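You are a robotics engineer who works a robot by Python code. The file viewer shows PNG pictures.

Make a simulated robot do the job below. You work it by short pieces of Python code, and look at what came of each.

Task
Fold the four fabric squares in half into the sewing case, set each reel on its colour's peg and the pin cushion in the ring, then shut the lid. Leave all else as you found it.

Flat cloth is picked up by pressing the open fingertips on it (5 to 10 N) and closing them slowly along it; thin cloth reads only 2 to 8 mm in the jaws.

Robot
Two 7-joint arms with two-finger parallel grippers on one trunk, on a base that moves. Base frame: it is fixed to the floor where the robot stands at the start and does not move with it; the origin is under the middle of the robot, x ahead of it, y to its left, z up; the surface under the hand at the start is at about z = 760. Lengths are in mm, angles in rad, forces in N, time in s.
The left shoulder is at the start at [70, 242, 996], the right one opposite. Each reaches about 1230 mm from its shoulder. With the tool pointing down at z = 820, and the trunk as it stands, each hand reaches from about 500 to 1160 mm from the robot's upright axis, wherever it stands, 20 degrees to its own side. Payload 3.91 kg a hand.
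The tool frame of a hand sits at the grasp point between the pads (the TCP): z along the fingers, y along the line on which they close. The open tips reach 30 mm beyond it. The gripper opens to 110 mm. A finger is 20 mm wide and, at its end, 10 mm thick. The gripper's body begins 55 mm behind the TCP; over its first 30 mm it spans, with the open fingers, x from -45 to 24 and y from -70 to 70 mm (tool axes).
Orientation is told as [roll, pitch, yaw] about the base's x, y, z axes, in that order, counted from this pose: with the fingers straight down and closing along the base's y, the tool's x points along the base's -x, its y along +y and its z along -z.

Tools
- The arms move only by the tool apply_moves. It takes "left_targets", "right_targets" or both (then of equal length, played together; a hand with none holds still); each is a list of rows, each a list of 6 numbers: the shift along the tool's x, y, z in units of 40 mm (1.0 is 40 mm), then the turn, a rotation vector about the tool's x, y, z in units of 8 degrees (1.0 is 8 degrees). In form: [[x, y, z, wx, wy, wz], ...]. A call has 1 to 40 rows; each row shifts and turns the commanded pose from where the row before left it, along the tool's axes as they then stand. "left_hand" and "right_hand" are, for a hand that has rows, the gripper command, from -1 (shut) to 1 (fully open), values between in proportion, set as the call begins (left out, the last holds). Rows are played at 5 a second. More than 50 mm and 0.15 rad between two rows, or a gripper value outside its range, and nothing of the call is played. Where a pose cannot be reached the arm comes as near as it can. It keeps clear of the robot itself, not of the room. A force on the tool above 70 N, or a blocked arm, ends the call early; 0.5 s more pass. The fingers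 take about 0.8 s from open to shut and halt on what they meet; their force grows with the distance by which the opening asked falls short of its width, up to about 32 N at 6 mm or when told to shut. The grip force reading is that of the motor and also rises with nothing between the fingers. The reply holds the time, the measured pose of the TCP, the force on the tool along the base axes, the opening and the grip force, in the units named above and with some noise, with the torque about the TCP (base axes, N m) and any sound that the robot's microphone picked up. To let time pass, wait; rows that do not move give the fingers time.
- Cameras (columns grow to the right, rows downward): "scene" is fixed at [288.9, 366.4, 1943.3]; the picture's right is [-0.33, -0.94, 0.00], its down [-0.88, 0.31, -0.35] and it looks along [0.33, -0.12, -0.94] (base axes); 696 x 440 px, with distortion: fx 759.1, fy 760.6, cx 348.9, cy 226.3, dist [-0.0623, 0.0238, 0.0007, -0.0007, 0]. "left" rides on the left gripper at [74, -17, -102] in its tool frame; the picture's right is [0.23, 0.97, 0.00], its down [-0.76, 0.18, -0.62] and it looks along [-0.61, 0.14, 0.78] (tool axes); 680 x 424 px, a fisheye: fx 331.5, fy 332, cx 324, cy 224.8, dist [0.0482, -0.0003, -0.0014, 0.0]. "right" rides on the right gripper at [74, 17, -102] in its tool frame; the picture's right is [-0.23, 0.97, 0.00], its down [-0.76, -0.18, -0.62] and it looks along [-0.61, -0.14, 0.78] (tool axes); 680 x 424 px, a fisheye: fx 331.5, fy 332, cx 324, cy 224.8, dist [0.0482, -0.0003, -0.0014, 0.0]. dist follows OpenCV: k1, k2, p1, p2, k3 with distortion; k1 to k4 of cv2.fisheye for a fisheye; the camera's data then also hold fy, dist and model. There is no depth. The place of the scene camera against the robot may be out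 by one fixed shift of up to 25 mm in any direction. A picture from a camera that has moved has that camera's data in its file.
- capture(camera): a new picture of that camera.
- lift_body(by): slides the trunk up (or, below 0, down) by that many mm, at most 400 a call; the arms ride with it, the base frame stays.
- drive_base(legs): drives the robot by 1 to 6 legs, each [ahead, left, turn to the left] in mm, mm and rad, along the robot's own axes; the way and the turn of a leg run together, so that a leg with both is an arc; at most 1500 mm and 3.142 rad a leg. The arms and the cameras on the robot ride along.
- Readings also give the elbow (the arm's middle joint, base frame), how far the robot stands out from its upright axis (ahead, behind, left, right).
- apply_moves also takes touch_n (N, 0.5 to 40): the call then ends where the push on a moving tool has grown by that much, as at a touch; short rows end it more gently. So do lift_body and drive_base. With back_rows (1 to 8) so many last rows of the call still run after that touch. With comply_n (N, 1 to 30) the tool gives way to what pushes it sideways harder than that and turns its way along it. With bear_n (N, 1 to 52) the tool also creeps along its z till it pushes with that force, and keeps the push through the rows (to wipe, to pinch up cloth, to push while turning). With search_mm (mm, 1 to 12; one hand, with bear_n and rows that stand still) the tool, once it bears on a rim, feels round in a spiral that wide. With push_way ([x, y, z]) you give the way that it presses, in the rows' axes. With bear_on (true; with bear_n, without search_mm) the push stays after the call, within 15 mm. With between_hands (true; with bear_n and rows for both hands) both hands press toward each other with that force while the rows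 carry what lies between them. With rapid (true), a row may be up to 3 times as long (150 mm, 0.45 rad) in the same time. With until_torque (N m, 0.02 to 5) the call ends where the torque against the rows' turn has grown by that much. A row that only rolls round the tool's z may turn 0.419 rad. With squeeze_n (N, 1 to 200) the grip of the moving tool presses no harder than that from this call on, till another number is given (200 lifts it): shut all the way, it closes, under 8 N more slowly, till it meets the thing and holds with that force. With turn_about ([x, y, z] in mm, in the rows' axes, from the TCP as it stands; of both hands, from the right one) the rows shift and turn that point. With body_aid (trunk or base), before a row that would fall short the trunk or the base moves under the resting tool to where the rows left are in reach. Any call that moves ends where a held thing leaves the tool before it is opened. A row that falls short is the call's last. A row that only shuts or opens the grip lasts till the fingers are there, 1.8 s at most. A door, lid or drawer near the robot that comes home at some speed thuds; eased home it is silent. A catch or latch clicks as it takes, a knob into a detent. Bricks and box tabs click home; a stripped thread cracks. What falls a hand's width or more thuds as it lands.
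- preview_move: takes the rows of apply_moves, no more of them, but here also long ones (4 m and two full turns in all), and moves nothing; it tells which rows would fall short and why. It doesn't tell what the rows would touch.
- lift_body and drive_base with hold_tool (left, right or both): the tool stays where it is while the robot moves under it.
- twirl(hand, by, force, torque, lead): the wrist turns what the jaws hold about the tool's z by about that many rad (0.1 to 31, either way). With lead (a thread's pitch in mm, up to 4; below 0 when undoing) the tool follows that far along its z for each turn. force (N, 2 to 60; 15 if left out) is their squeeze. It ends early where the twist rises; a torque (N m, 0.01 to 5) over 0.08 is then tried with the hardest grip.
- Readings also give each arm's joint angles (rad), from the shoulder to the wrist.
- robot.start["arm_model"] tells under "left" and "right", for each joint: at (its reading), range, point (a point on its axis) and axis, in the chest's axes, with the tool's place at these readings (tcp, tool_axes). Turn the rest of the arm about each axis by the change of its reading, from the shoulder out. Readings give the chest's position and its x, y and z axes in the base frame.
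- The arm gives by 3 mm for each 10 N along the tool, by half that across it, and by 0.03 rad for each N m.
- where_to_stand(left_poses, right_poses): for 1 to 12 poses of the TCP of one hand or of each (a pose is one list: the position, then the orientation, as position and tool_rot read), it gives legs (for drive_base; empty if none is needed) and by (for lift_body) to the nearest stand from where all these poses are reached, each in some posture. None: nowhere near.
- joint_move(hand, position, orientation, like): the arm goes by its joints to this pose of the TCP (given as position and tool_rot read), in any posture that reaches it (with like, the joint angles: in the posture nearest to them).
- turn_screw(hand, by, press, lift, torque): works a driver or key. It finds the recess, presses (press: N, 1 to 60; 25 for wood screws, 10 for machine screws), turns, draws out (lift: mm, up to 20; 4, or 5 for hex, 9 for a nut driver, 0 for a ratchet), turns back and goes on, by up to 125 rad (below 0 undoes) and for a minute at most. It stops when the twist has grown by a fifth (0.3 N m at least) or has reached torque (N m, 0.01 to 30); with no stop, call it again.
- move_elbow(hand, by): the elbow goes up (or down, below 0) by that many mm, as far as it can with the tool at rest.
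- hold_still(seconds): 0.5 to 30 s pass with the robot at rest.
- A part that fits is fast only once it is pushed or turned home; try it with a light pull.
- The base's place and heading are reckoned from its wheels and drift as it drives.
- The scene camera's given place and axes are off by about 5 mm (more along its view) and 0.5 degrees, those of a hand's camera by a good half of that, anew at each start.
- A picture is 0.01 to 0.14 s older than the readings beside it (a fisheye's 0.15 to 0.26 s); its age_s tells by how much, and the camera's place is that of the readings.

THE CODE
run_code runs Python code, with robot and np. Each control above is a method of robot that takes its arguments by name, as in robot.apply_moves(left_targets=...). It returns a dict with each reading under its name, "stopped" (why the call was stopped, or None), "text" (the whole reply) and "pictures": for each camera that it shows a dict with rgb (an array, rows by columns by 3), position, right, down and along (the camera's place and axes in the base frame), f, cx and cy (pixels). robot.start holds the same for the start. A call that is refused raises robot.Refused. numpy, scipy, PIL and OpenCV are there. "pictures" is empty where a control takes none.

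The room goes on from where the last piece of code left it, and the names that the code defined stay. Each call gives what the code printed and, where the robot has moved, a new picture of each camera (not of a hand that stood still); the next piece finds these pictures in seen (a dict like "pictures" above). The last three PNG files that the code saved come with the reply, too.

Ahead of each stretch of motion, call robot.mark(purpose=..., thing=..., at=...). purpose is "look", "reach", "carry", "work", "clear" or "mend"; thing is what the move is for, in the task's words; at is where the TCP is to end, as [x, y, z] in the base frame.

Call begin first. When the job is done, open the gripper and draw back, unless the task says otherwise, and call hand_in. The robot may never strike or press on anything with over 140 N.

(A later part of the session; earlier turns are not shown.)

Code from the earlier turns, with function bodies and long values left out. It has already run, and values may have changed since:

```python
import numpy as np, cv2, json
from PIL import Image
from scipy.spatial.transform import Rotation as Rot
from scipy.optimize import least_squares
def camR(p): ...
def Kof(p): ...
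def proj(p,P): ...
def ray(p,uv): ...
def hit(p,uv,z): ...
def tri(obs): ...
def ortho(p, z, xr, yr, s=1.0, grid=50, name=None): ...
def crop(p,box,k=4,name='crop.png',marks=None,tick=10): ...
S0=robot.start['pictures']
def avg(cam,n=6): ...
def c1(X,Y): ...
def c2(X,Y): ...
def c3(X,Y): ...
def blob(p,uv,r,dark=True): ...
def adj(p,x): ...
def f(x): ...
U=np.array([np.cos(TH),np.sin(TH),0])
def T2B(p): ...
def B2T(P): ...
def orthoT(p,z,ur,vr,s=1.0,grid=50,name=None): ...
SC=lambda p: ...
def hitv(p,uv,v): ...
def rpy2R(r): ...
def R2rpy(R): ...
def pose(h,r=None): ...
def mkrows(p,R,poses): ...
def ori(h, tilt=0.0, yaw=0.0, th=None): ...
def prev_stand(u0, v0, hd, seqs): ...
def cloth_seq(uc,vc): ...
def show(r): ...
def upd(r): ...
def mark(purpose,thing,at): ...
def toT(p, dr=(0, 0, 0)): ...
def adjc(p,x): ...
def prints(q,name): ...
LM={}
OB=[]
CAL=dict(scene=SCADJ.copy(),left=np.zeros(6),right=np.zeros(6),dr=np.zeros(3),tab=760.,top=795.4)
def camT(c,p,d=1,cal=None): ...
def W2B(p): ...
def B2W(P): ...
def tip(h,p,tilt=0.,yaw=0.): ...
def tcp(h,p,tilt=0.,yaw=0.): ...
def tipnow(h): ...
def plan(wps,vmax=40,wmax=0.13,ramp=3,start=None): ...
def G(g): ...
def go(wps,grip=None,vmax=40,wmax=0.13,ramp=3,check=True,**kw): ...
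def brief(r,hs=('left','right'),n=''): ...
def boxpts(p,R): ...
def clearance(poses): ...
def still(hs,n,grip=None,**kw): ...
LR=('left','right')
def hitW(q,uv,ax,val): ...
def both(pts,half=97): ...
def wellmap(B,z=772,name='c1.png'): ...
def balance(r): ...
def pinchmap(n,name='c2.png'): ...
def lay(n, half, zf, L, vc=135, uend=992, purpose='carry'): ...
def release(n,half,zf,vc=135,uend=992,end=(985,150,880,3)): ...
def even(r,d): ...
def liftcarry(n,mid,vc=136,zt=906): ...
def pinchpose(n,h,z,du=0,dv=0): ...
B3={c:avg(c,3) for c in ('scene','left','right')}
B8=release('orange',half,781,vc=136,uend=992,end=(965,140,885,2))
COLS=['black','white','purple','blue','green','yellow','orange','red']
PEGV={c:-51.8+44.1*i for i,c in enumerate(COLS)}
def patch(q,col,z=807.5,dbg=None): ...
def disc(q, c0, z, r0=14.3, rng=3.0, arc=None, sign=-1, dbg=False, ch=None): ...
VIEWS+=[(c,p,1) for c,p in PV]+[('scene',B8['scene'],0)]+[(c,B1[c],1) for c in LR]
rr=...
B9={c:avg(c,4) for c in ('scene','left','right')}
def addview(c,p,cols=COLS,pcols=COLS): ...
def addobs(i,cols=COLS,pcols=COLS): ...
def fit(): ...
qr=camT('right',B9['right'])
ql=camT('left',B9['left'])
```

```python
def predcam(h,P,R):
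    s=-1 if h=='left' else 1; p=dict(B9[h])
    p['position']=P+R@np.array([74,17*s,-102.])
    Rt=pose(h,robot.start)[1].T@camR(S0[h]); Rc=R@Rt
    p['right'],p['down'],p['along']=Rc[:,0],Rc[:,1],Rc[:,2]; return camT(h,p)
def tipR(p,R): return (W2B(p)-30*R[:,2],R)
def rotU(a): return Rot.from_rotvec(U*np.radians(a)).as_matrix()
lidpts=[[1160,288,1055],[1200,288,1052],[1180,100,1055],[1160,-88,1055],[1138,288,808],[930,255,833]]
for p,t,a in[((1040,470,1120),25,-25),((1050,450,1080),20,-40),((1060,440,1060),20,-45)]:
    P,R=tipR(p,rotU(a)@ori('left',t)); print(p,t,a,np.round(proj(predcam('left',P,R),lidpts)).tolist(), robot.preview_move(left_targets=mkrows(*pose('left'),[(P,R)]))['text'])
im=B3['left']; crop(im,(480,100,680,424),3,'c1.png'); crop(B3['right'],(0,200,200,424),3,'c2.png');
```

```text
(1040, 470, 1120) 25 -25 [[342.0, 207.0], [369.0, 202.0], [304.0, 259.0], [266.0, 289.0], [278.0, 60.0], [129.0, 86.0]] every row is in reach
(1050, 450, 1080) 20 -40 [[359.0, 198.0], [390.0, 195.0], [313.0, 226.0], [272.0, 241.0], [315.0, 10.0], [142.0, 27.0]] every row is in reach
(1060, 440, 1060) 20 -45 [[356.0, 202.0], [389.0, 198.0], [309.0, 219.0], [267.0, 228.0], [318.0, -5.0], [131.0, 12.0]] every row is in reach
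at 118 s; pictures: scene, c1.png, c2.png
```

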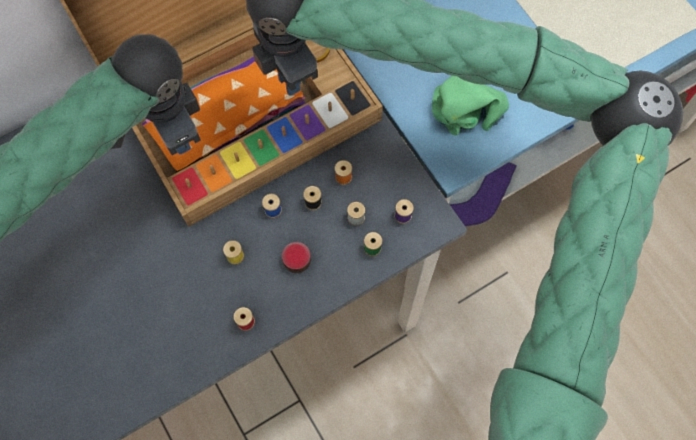

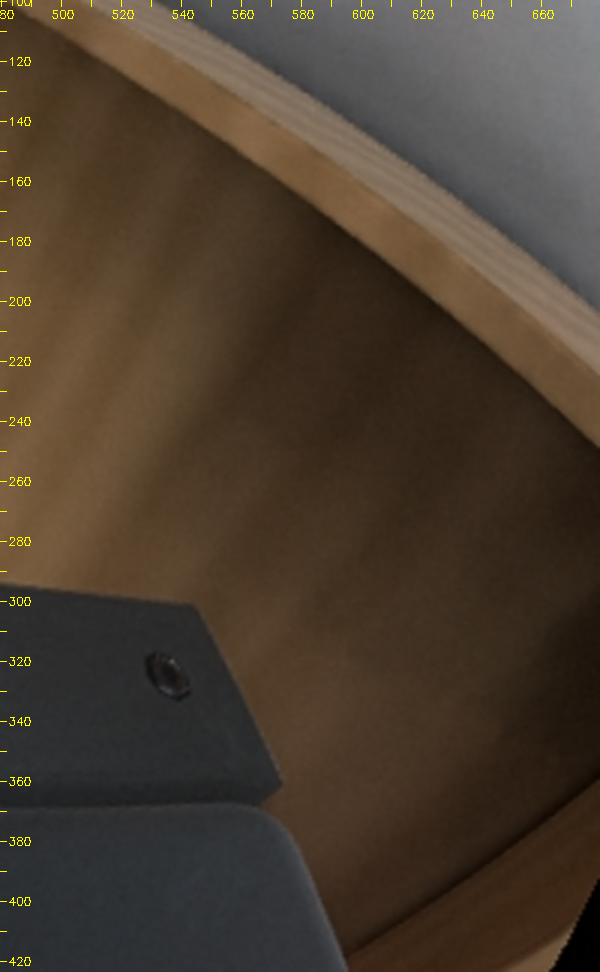

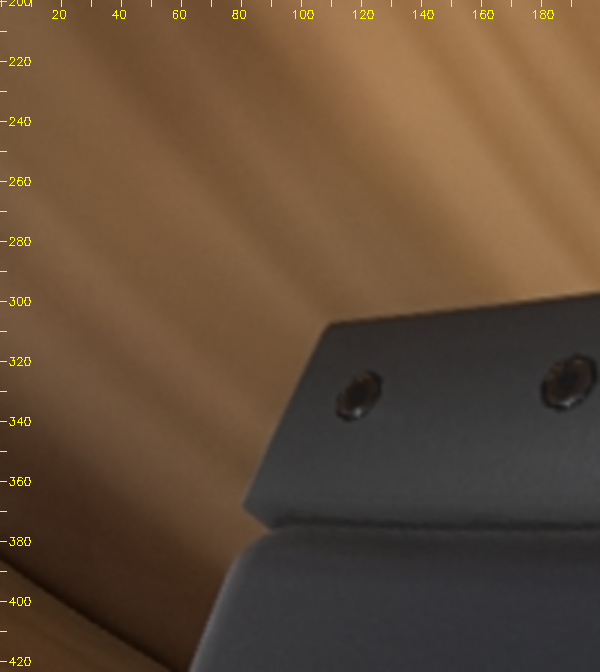

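```python
H='right'
PEG={c:LM['pc_'+c][:2].copy() for c in COLS}; ZS=806.2
REEL={c:LM['h_'+c][:2].copy() for c in COLS}
u,v=REEL['orange']
w={'right':[tip(H,(880,31,872)),tip(H,(u+2,v,825)),tip(H,(u,v,769))],
   'left':[tipR((985,330,975),rotU(-16)@ori('left',9)),tipR((1030,420,1055),rotU(-33)@ori('left',17)),tipR((1050,450,1080),rotU(-40)@ori('left',20))]}
mark('reach','orange reel',w['right'][-1][0])
r=go(w,{'right':48,'left':110},vmax=36,ramp=3.5)
```

```text
t 120.5 rows 13 stopped None []
   right tip [831.5  24.7 769.5] rot [0.002, 0.007, 1.791] F [0.5 0.2 0.1] gap 48.0 gf 0.0
   left tip [1051.8  449.8 1079.6] rot [0.339, -0.702, -1.349] F [ 0.7 -0.9  0.3] gap 109.7 gf 0.1
at 121 s; pictures: scene, right, left
```

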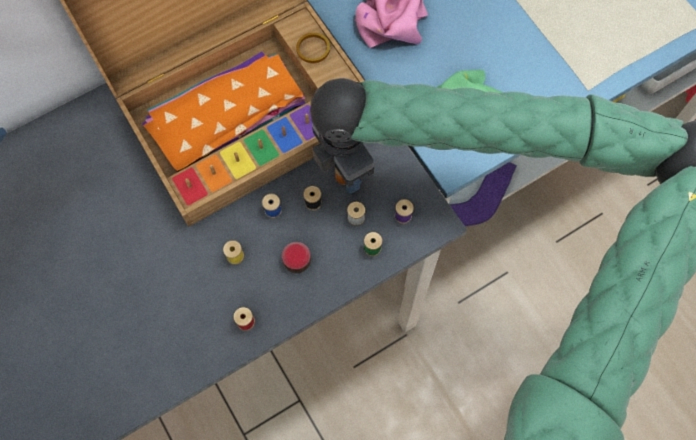

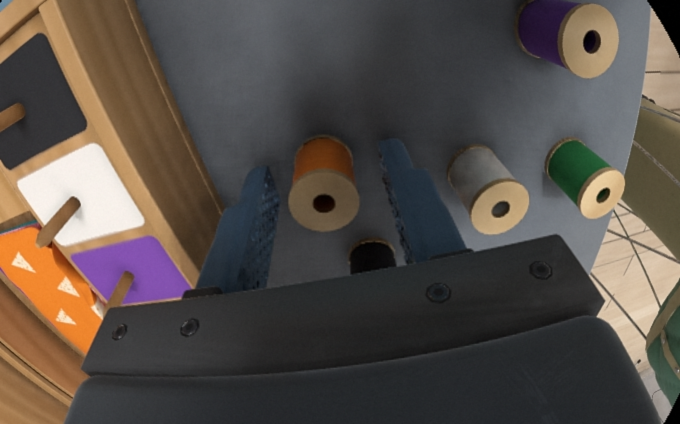

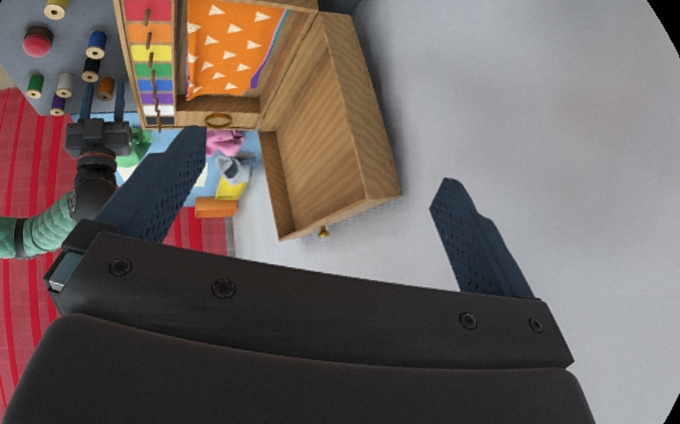

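```python
def grab(col):
    r=still([H],3,{H:0},squeeze_n=18)
    return r
def carry(col):
    p=tipnow(H); dz=p[2]-760; u,v=PEG[col]; sg=np.sign(v-p[1]); dv=abs(v-p[1])
    w={H:[tip(H,(p[0],p[1],p[2]+30)),tip(H,(p[0]+.22*(u-p[0]),p[1]+.2*(v-p[1]),836+dz)),tip(H,(u-18,v-.1*(v-p[1]),853+dz)),tip(H,(u,v,841+dz))]}
    mark('carry',col+' reel',tip(H,(u,v,ZS+dz))[0])
    go(w,vmax=36,ramp=3)
    still([H],1)
    return dz
r=grab('orange'); GRIP=avg('right',2)
dz=carry('orange')
def inhand(col,dz,name='c1.png'):
    p=avg('right',3); q=camT('right',p); t=tipnow(H); ztop=t[2]-dz+35.8
    o=disc(q,t,ztop,rng=3.5); P,R=pose(H); ax=B2T(R[:,2])
    bot=o[0]+ax*35.8
    offs=[]
    for c in COLS:
        a=patch(q,c,ZS)
        if a is not None and a[1][2]<.4 and 56<a[1][0]<59.5 and 36<a[1][1]<40: offs.append(a[0][:2]-PEG[c]); print('   patch',c,np.round(offs[-1],2),np.round(a[1],1))
    off=np.median(offs,0) if offs else np.zeros(2)
    err=bot[:2]-(PEG[col]+off)
    print('   reel top',np.round(o[0],1),'r',round(o[1],2),'q',round(o[2],2),'in hand',np.round(bot[:2]-t[:2],1),'err',np.round(err,2))
    if name: crop(p,(220,40,460,280),4,name,marks=proj(q,[o[0],bot]+[[*(PEG[c]+off),ZS+z] for c in COLS for z in(0,27)]))
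    return err,o
err,o=inhand('orange',dz)
```

```text
t 122.3 rows 3 stopped None []
   right tip [832.4  24.3 769.4] rot [0.0, 0.005, 1.791] F [0.5 0.4 1.6] gap 27.3 gf 15.7
t 125.0 rows 11 stopped None []
   right tip [930.  211.6 850.5] rot [-0.002, 0.0, 1.789] F [ 0.2 -0.1  0. ] gap 27.3 gf 15.2
t 125.9 rows 1 stopped None []
   right tip [930.1 211.5 849.8] rot [-0.002, 0.0, 1.789] F [ 0.5 -0.1  0.1] gap 27.3 gf 15.3
   patch yellow [-0.91 -0.62] [58.3 38.4  0.1]
   reel top [928.  211.3 876.2] r 14.72 q 0.44 in hand [-2.1 -0.2] err [-1.35  1.17]
at 126 s; pictures: scene, right, c1.png
```

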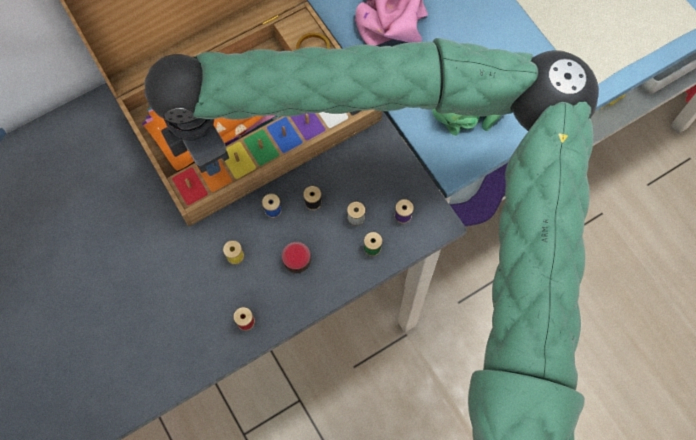

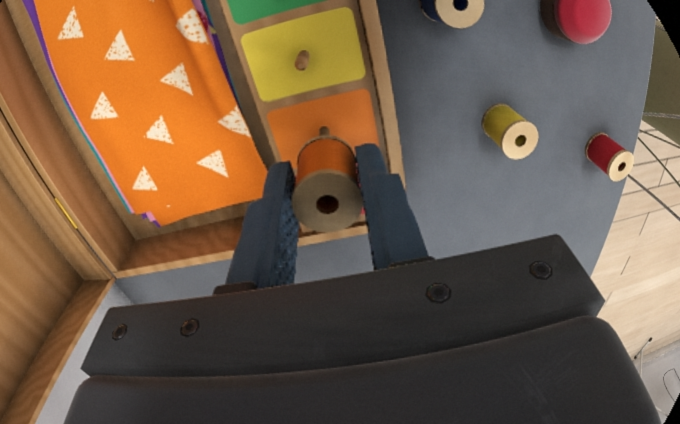

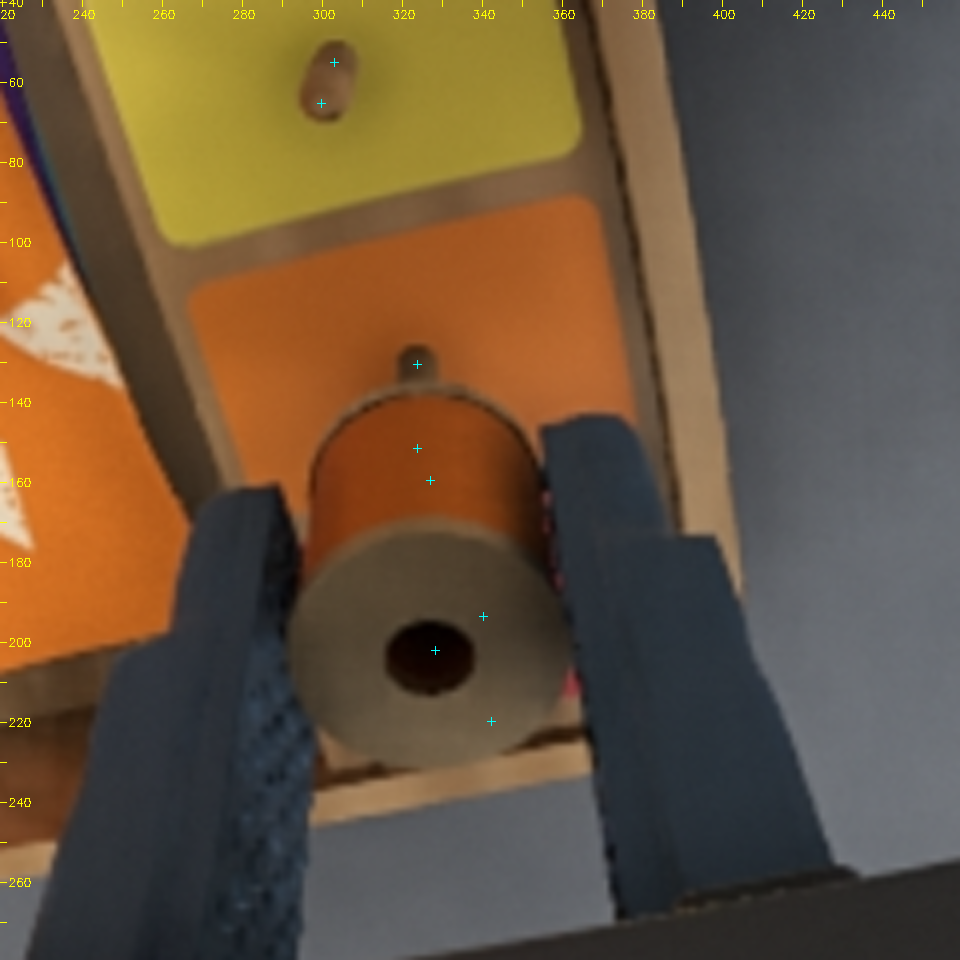

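```python
def inhand(col,dz,name='c1.png',p=None):
    p=p or avg('right',3); q=camT('right',p); t=tipnow(H); ztop=t[2]-dz+35.8
    g=p['rgb'].astype(float).sum(2); uv=proj(q,[t[0]-1,t[1]+.5,ztop])[0]
    lg=lambda g: np.log(g[...,0]*.3+g[...,1]*.6+g[...,2]*.1+10)
    o=None
    for du,dv in[(0,0),(0,2),(0,-2)]:
        a=disc(q,t+[-1+du,.5+dv,0],ztop,r0=4.5,rng=2.5,sign=1,ch=lg)
        if a and (o is None or a[2]>o[2]): o=a
    P,R=pose(H); ax=B2T(R[:,2]); bot=o[0]+ax*35.8
    offs=[]
    for c in COLS:
        a=patch(q,c,ZS)
        if a is not None and a[1][2]<.4 and 56<a[1][0]<59.5 and 36<a[1][1]<40: offs.append(a[0][:2]-PEG[c]); print('   patch',c,np.round(offs[-1],2),np.round(a[1],1))
    off=np.median(offs,0) if offs else OFF
    err=bot[:2]-(PEG[col]+off)
    print('   hole',np.round(o[0],1),'r',round(o[1],2),'q',round(o[2],2),'in hand',np.round(bot[:2]-t[:2],1),'err',np.round(err,2))
    an=np.radians(np.arange(0,360,15)); cir=lambda c,r,a=an:[c+[r*np.cos(x),r*np.sin(x),0] for x in a]
    if name:
        im=crop(p,(250,90,410,250),5,None,tick=0)
        for u,v in proj(q,cir(o[0],14.1)+cir(bot,14.1,an[13:24])+cir(o[0],o[1])+cir(np.array([*(PEG[col]+off),ZS]),3)): cv2.circle(im,(int((u-250+.5)*5),int((v-90+.5)*5)),1,(0,255,255),-1)
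        Image.fromarray(im).save(name)
    return err,o
OFF=np.array([-.9,-.6])
err,o=inhand('orange',dz)
```

```text
patch yellow [-0.92 -0.61] [58.2 38.4  0.1]
   hole [928.8 212.1 876.2] r 4.22 q 1.0 in hand [-1.3  0.6] err [-0.55  2.02]
at 126 s; pictures: c1.png
```

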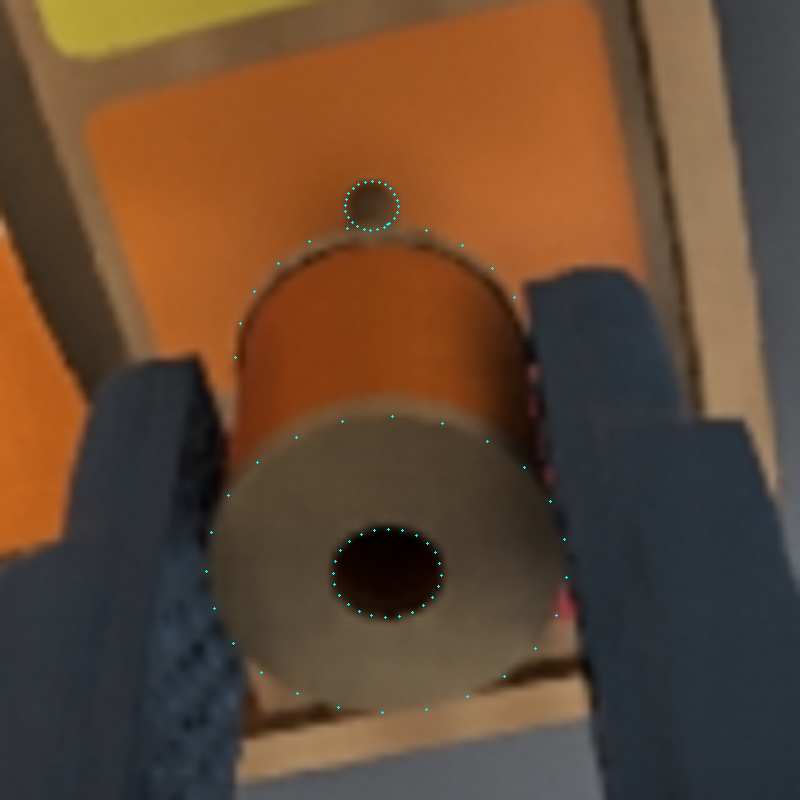

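```python
def seat(col,dz,err):
    t=tipnow(H); u,v=t[0]-err[0],t[1]-err[1]; P,R=pose(H)
    zs=[t[2]-2.5]+list(np.linspace(t[2]-2.5,ZS+dz-.8,8)[1:])
    rows=mkrows(P,R,[(W2B((u,v,z))-30*R[:,2],R) for z in zs])
    mark('carry',col+' reel',W2B((u,v,ZS+dz+30)))
    r=upd(robot.apply_moves(right_targets=rows,touch_n=5)); brief(r,[H],len(rows))
    left=tipnow(H)[2]-(ZS+dz); print('   above seat',round(left,1),'torque',r['right_torque']); return left
left=seat('orange',dz,err)
```

```text
t 127.9 rows 8 stopped None []
   right tip [930.4 209.3 815.4] rot [0.0, 0.0, 1.789] F [0.6 0.4 0.2] gap 27.3 gf 15.6
   above seat -0.2 torque [-0.05, 0.05, 0.0]
at 128 s; pictures: scene, right
```

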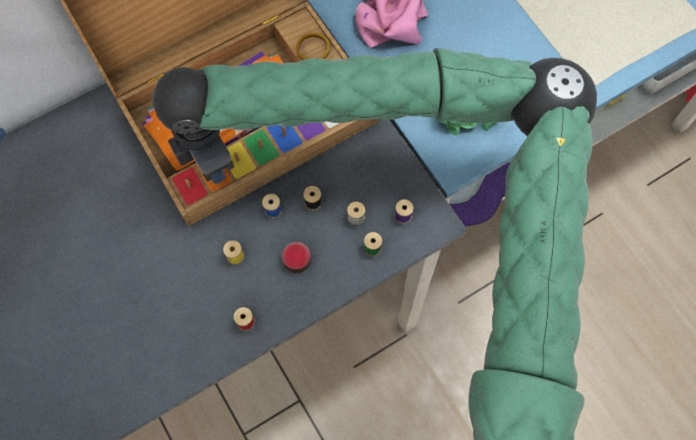

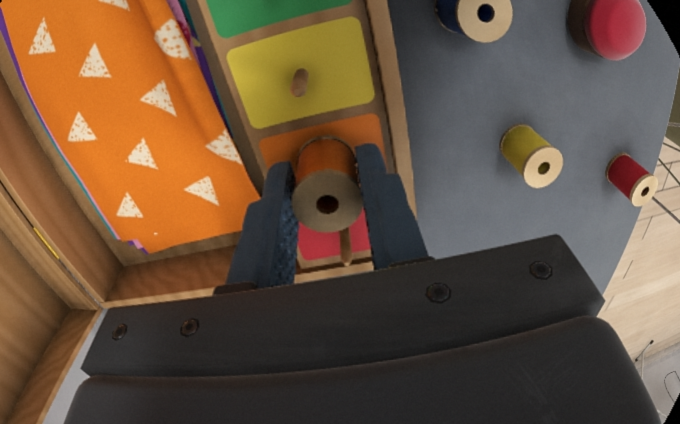

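```python
def letgo(thing,gap=44):
    t=tipnow(H); mark('clear',thing,W2B(t+[0,0,70]))
    still([H],1,{H:gap})
def reach(col,xy=None,z=769,thing=None,grip=None):
    t=tipnow(H); u,v=REEL[col] if xy is None else xy; u+=.8
    w={H:[tip(H,(t[0],t[1],846)),tip(H,(t[0]+.3*(u-t[0]),t[1]+.25*(v-t[1]),860)),tip(H,(u+.06*(t[0]-u),v+.06*(t[1]-v),822)),tip(H,(u,v,800)),tip(H,(u,v,z))]}
    mark('reach',thing or col+' reel',w[H][-1][0])
    return go(w,grip,vmax=36,ramp=3)
def carry(col):
    p=tipnow(H); dz=p[2]-760; u,v=PEG[col]+[0,-1.2]
    w={H:[tip(H,(p[0],p[1],p[2]+30)),tip(H,(p[0]+.22*(u-p[0]),p[1]+.2*(v-p[1]),832+dz)),tip(H,(u-18,v-.08*(v-p[1]),852+dz)),tip(H,(u,v,842+dz))]}
    mark('carry',col+' reel',tip(H,(u,v,ZS+dz))[0])
    go(w,vmax=36,ramp=3)
    still([H],1)
    return dz
letgo('orange reel'); reach('red'); r=grab('red')
assert 25<r['right_finger_gap']<30
dz=carry('red'); err,o=inhand('red',dz)
```

```text
t 128.5 rows 1 stopped None []
   right tip [930.8 209.  815.6] rot [0.0, -0.002, 1.789] F [0.4 0.  0.1] gap 44.3 gf 0.1
t 131.5 rows 13 stopped None []
   right tip [700.1 283.7 768.5] rot [0.0, 0.0, 1.789] F [ 0.6 -0.2  0.1] gap 44.3 gf 0.0
t 133.1 rows 3 stopped None []
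   right tip [700.7 283.  768.9] rot [0.0, 0.004, 1.789] F [0.3 0.  0.1] gap 27.3 gf 15.4
t 135.6 rows 11 stopped None []
   right tip [929.8 254.4 850.1] rot [0.0, 0.003, 1.798] F [ 0.5 -0.1  0.2] gap 27.3 gf 15.4
t 135.9 rows 1 stopped None []
   right tip [929.5 254.5 850.6] rot [-0.002, 0.003, 1.798] F [0.5 0.3 0. ] gap 27.3 gf 16.3
   hole [928.2 255.1 877.5] r 4.18 q 1.0 in hand [-1.2  0.5] err [-0.91  0.84]
at 136 s; pictures: scene, right, c1.png
```

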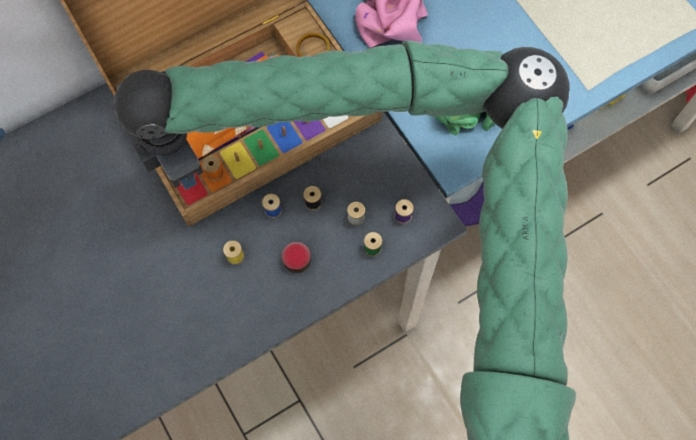

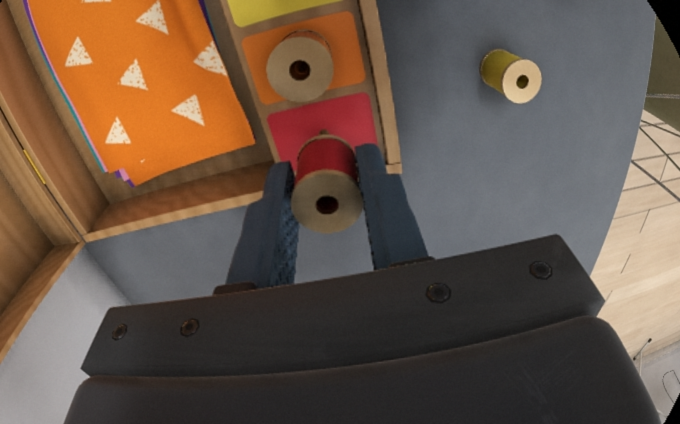

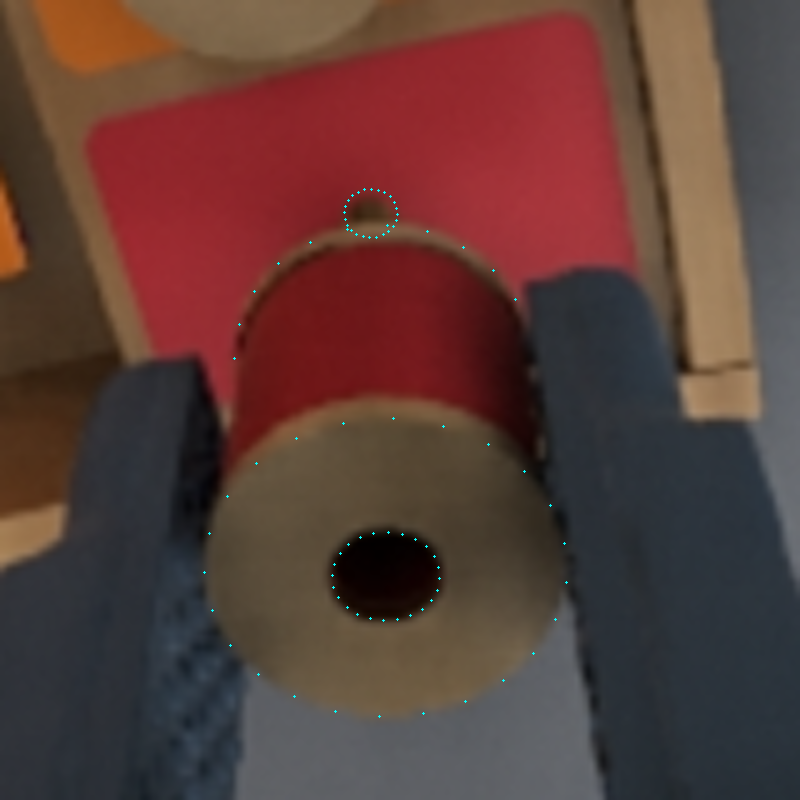

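```python
left=seat('red',dz,np.array([-1.0,0.1]))
```

```text
t 137.9 rows 8 stopped None []
   right tip [930.8 254.1 814.1] rot [-0.002, 0.003, 1.798] F [ 0.2  0.1 -0.1] gap 27.3 gf 16.1
   above seat -1.0 torque [-0.02, 0.03, 0.0]
at 138 s; pictures: scene, right
```

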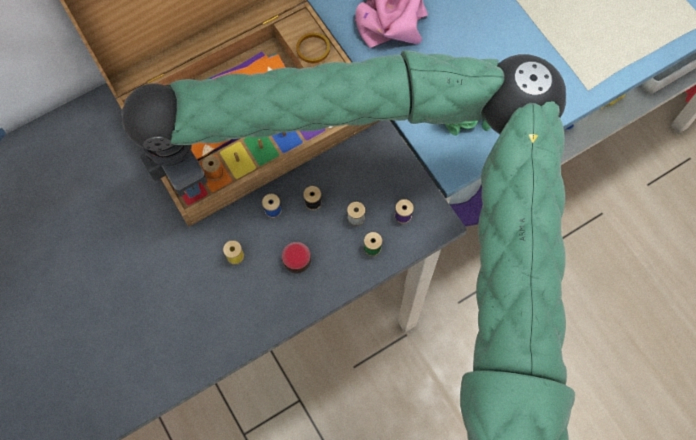

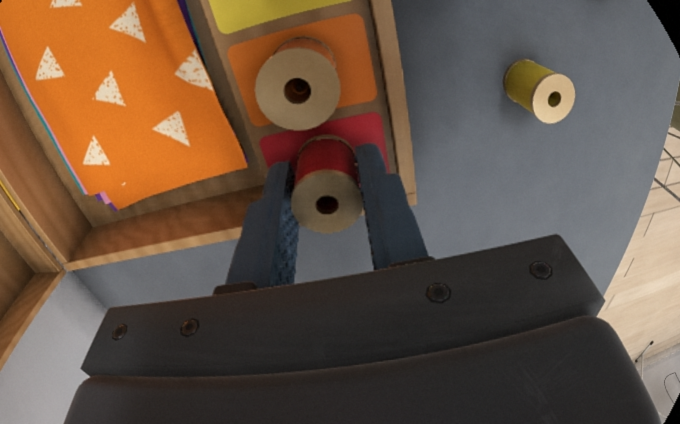

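```python
def seat(col,dz,err,deep=2.2):
    t=tipnow(H); u,v=t[0]-err[0],t[1]-err[1]; P,R=pose(H)
    zs=[t[2]-2.5]+list(np.linspace(t[2]-2.5,ZS+dz-deep,9)[1:])
    rows=mkrows(P,R,[(W2B((u,v,z))-30*R[:,2],R) for z in zs])
    mark('carry',col+' reel',W2B((u,v,ZS+dz+30)))
    r=upd(robot.apply_moves(right_targets=rows,touch_n=4)); brief(r,[H],len(rows))
    left=tipnow(H)[2]-(ZS+dz); print('   above seat',round(left,1),'torque',r['right_torque']); return left
def carry(col):
    p=tipnow(H); dz=p[2]-760; u,v=PEG[col]+[.5,-1.2]
    w={H:[tip(H,(p[0],p[1],p[2]+30)),tip(H,(p[0]+.22*(u-p[0]),p[1]+.2*(v-p[1]),832+dz)),tip(H,(u-18,v-.08*(v-p[1]),852+dz)),tip(H,(u,v,843+dz))]}
    mark('carry',col+' reel',tip(H,(u,v,ZS+dz))[0])
    go(w,vmax=36,ramp=3)
    still([H],2)
    return dz
def fetch(prev,col):
    letgo(prev+' reel'); reach(col); r=grab(col)
    assert 25<r['right_finger_gap']<30
    dz=carry(col); err,o=inhand(col,dz); return dz,err
dz,err=fetch('red','yellow')
```

```text
t 138.7 rows 1 stopped None []
   right tip [930.9 254.7 814.7] rot [0.0, 0.003, 1.798] F [0.1 0.1 0.1] gap 44.3 gf 0.2
t 141.0 rows 10 stopped None []
   right tip [805.3 246.3 768.7] rot [-0.003, -0.005, 1.789] F [ 0.7  0.  -0.3] gap 44.3 gf 0.0
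t 142.8 rows 3 stopped None []
   right tip [804.4 246.1 768.7] rot [0.0, -0.005, 1.789] F [0.7 0.3 0.5] gap 27.3 gf 15.9
t 145.6 rows 9 stopped None []
   right tip [932.  165.9 851.2] rot [-0.002, -0.002, 1.791] F [0.4 0.1 0.1] gap 27.3 gf 16.2
t 146.1 rows 2 stopped None []
   right tip [931.9 165.9 851.2] rot [-0.002, -0.002, 1.791] F [0.2 0.1 0.2] gap 27.3 gf 15.7
   patch green [-0.59  0.17] [58.2 38.5  0.1]
   hole [930.5 166.1 878.3] r 4.18 q 1.0 in hand [-1.3  0.3] err [ 0.72 -0.7 ]
at 146 s; pictures: scene, right, c1.png
```

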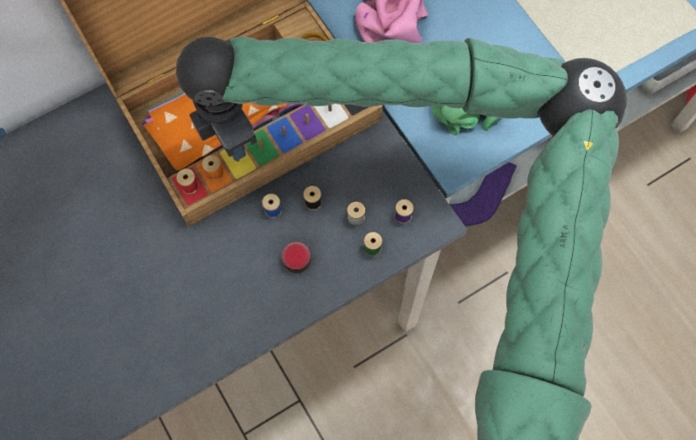

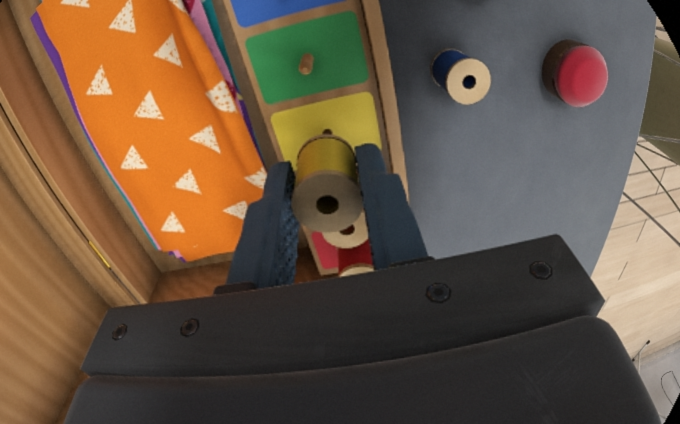

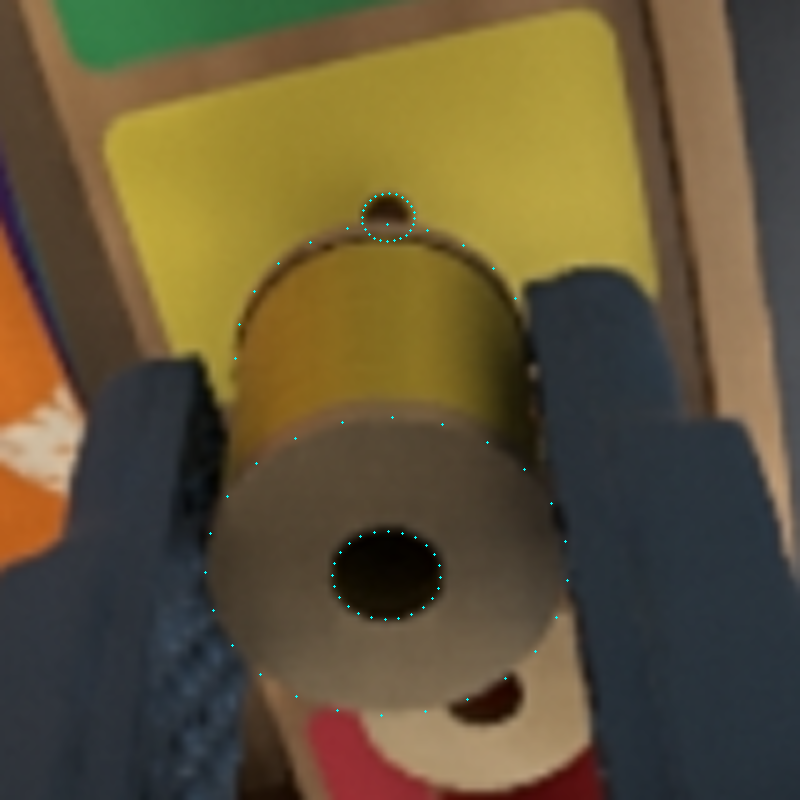

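```python
OFF=np.array([-.7,0.])
left=seat('yellow',dz,err)
if left<1.5: dz,err=fetch('yellow','blue')
```

```text
t 148.7 rows 9 stopped stopped in row 9 (right hand): the force on the tool changed by as much as was asked; the commanded pose now lies on the row's line, as far along as the tool got []
   right tip [930.9 167.  814.7] rot [-0.002, -0.002, 1.791] F [ 0.3 -0.1  0.1] gap 27.3 gf 16.0
   above seat -0.2 torque [-0.01, 0.04, 0.0]
t 149.3 rows 1 stopped None []
   right tip [930.9 167.2 814.2] rot [0.0, -0.002, 1.791] F [ 0.4 -0.1 -0.1] gap 44.3 gf 0.1
t 151.5 rows 9 stopped None []
   right tip [842.8 154.6 769. ] rot [0.0, -0.002, 1.791] F [ 0.5 -0.   0.2] gap 44.3 gf 0.1
t 153.3 rows 3 stopped None []
   right tip [843.3 154.6 769.1] rot [-0.002, -0.002, 1.791] F [0.4 0.2 0.1] gap 27.0 gf 16.5
t 155.7 rows 9 stopped None []
   right tip [931.6  76.8 852.3] rot [0.003, 0.005, 1.791] F [0.5 0.1 0.1] gap 27.0 gf 15.7
t 156.2 rows 2 stopped None []
   right tip [931.5  77.2 852.3] rot [0.003, 0.005, 1.791] F [0.4 0.1 0. ] gap 27.0 gf 16.4
   hole [930.3  78.1 879. ] r 4.12 q 1.0 in hand [-1.3  0.7] err [ 0.09 -0.74]
at 156 s; pictures: scene, right, c1.png
```

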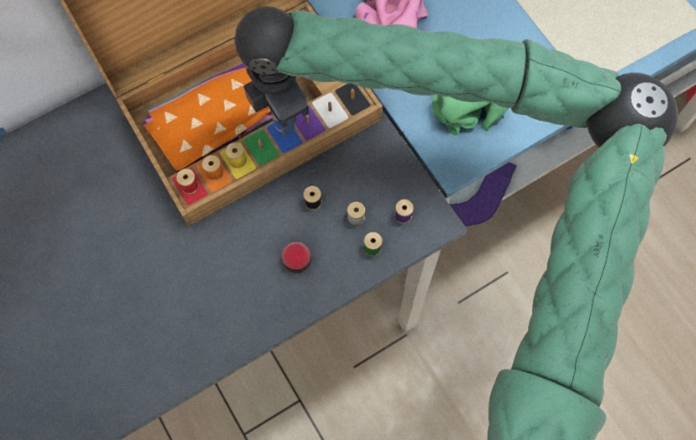

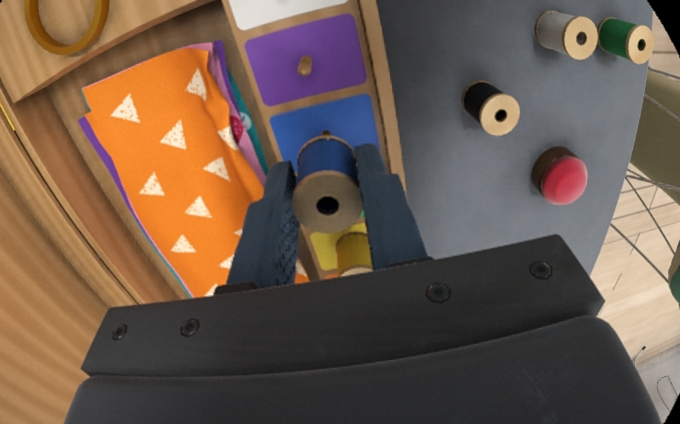

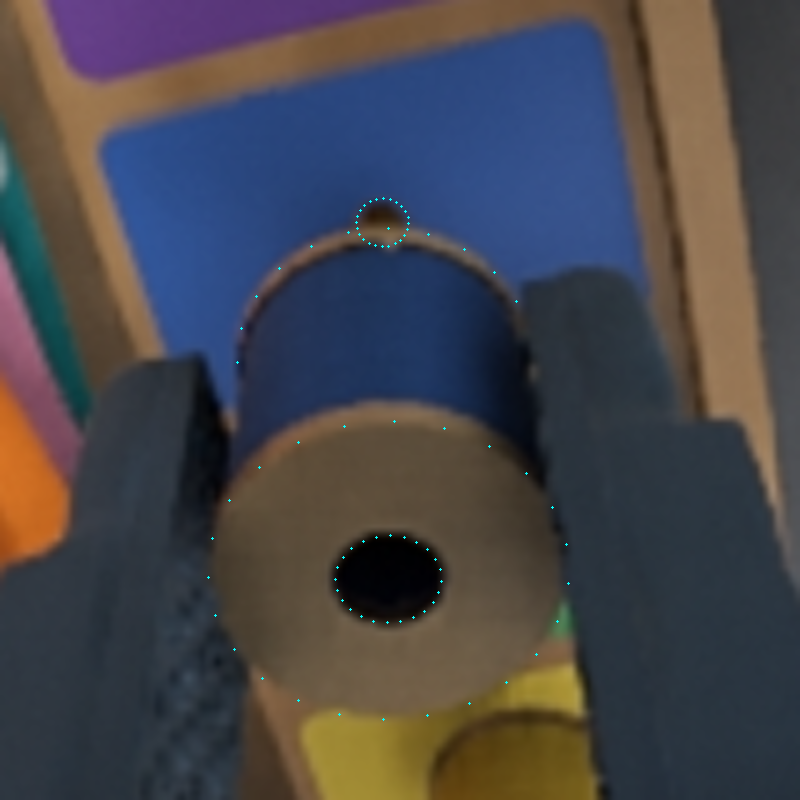

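```python
KEEP={'blue':avg('right',3)}
left=seat('blue',dz,err,1.5)
if left<1.5: dz,err=fetch('blue','white')
```

```text
t 158.3 rows 9 stopped None []
   right tip [930.6  78.  815.1] rot [0.003, 0.005, 1.791] F [-0.9  0.4  3. ] gap 27.0 gf 16.1
   above seat -0.2 torque [0.0, 0.09, 0.01]
t 159.1 rows 1 stopped None []
   right tip [930.7  77.8 813.2] rot [0.005, 0.003, 1.791] F [0.5 0.1 0.1] gap 44.0 gf 0.0
t 161.8 rows 11 stopped None []
   right tip [759.7  44.6 769.2] rot [-0.005, -0.002, 1.791] F [ 0.5 -0.1  0.2] gap 44.0 gf 0.1
t 163.5 rows 3 stopped None []
   right tip [760.6  45.1 769.1] rot [-0.005, -0.002, 1.791] F [-0.1 -0.4  1.2] gap 26.4 gf 16.4
t 166.0 rows 10 stopped None []
   right tip [931.5 -10.6 851.6] rot [0.002, 0.003, 1.791] F [-0.3  0.4 -0.2] gap 26.4 gf 15.5
t 166.4 rows 2 stopped None []
   right tip [931.6 -10.6 851.4] rot [0.002, 0.003, 1.791] F [-0.1  0.2 -0.1] gap 26.4 gf 16.2
   patch black [-0.58  0.28] [58.1 38.5  0.1]
   hole [930.2  -9.8 878.1] r 4.18 q 1.0 in hand [-1.4  0.7] err [-0.4  -0.76]
at 166 s; pictures: scene, right, c1.png
```

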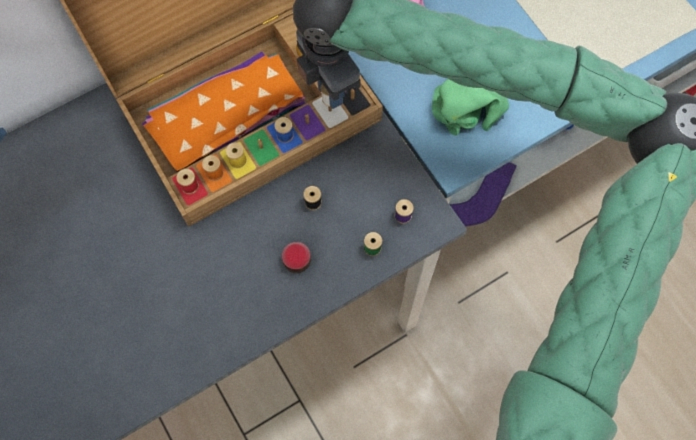

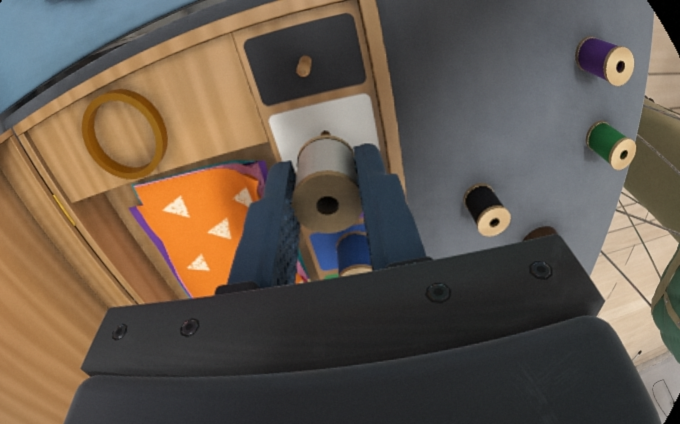

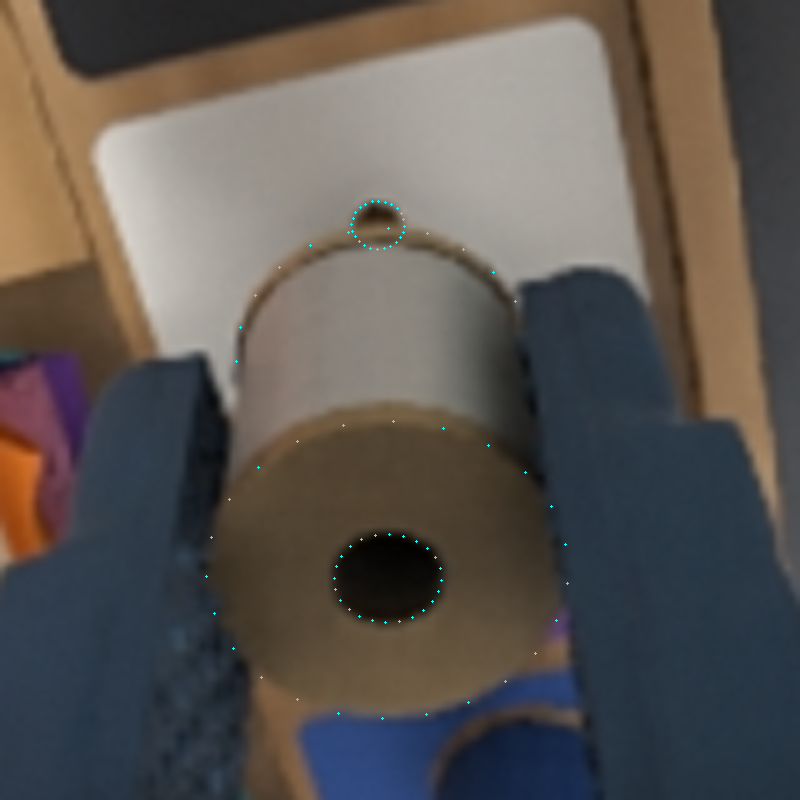

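```python
KEEP['white']=avg('right',4)
left=seat('white',dz,err,1.0)
if left<1.5: dz,err=fetch('white','purple')
```

```text
t 168.6 rows 9 stopped None []
   right tip [931.2 -10.3 815. ] rot [0.002, 0.003, 1.791] F [0.3 0.1 0.1] gap 26.4 gf 16.1
   above seat -0.3 torque [-0.02, 0.04, -0.01]
t 169.1 rows 1 stopped None []
   right tip [932.   -9.7 815. ] rot [0.003, 0.002, 1.791] F [0.1 0.1 0.3] gap 44.3 gf 0.1
t 172.0 rows 12 stopped None []
   right tip [721.7 -23.2 769. ] rot [0.002, 0.002, 1.791] F [0.2 0.1 0.2] gap 44.3 gf 0.0
t 173.7 rows 3 stopped None []
   right tip [722.  -23.5 770.2] rot [-0.002, -0.002, 1.792] F [-0.3  0.4  4.5] gap 27.3 gf 15.4
t 176.4 rows 11 stopped None []
   right tip [931.8  34.1 851.5] rot [0.0, 0.0, 1.791] F [ 0.3 -0.1  0.1] gap 27.3 gf 16.1
t 176.8 rows 2 stopped None []
   right tip [931.9  34.  851.5] rot [-0.002, 0.0, 1.791] F [0.3 0.  0.1] gap 27.3 gf 16.0
   hole [930.8  35.3 877.1] r 4.13 q 1.0 in hand [-1.   1.3] err [0.56 0.7 ]
at 177 s; pictures: scene, right, c1.png
```

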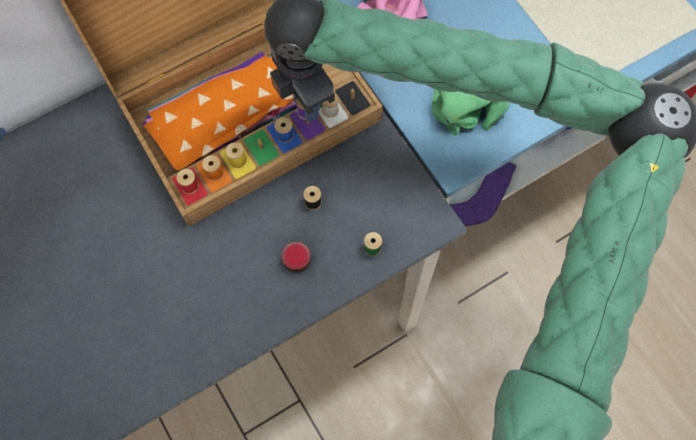

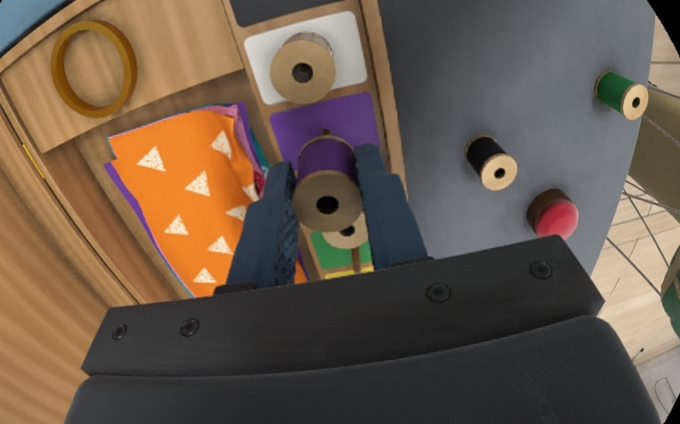

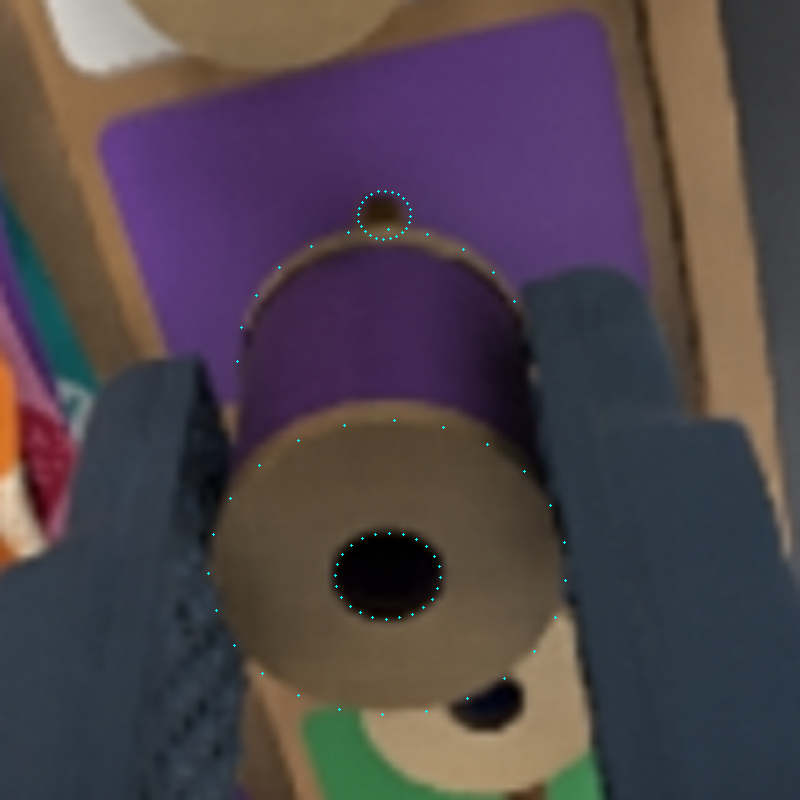

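```python
KEEP['purple']=avg('right',4)
left=seat('purple',9.4,np.array([.4,0.]),1.0)
if left<1.5: dz,err=fetch('purple','green')
```

```text
t 179.0 rows 9 stopped None []
   right tip [931.3  33.1 816.2] rot [-0.004, 0.0, 1.791] F [0.4 0.3 2.9] gap 27.3 gf 15.8
   above seat 0.6 torque [-0.03, 0.01, -0.01]
t 179.7 rows 1 stopped None []
   right tip [931.3  33.7 814.6] rot [0.002, 0.007, 1.791] F [0.5 0.3 0.1] gap 44.3 gf 0.1
t 182.4 rows 12 stopped None []
   right tip [700.5  49.1 768.7] rot [-0.002, -0.004, 1.791] F [ 0.1  0.1 -0.3] gap 44.3 gf 0.0
t 184.2 rows 3 stopped None []
   right tip [700.8  49.  768.2] rot [0.0, -0.005, 1.792] F [ 0.5  0.1 -0.1] gap 27.0 gf 15.2
t 187.1 rows 12 stopped None []
   right tip [931.6 121.9 851.9] rot [-0.002, 0.002, 1.792] F [ 0.4  0.  -0.1] gap 27.0 gf 15.9
t 187.6 rows 2 stopped None []
   right tip [931.7 121.9 851.9] rot [-0.002, 0.002, 1.792] F [ 0.4  0.2 -0.2] gap 27.0 gf 15.5
   hole [930.4 122.7 879.5] r 4.11 q 1.0 in hand [-1.3  0.7] err [ 0.5  -0.06]
at 188 s; pictures: scene, right, c1.png
```

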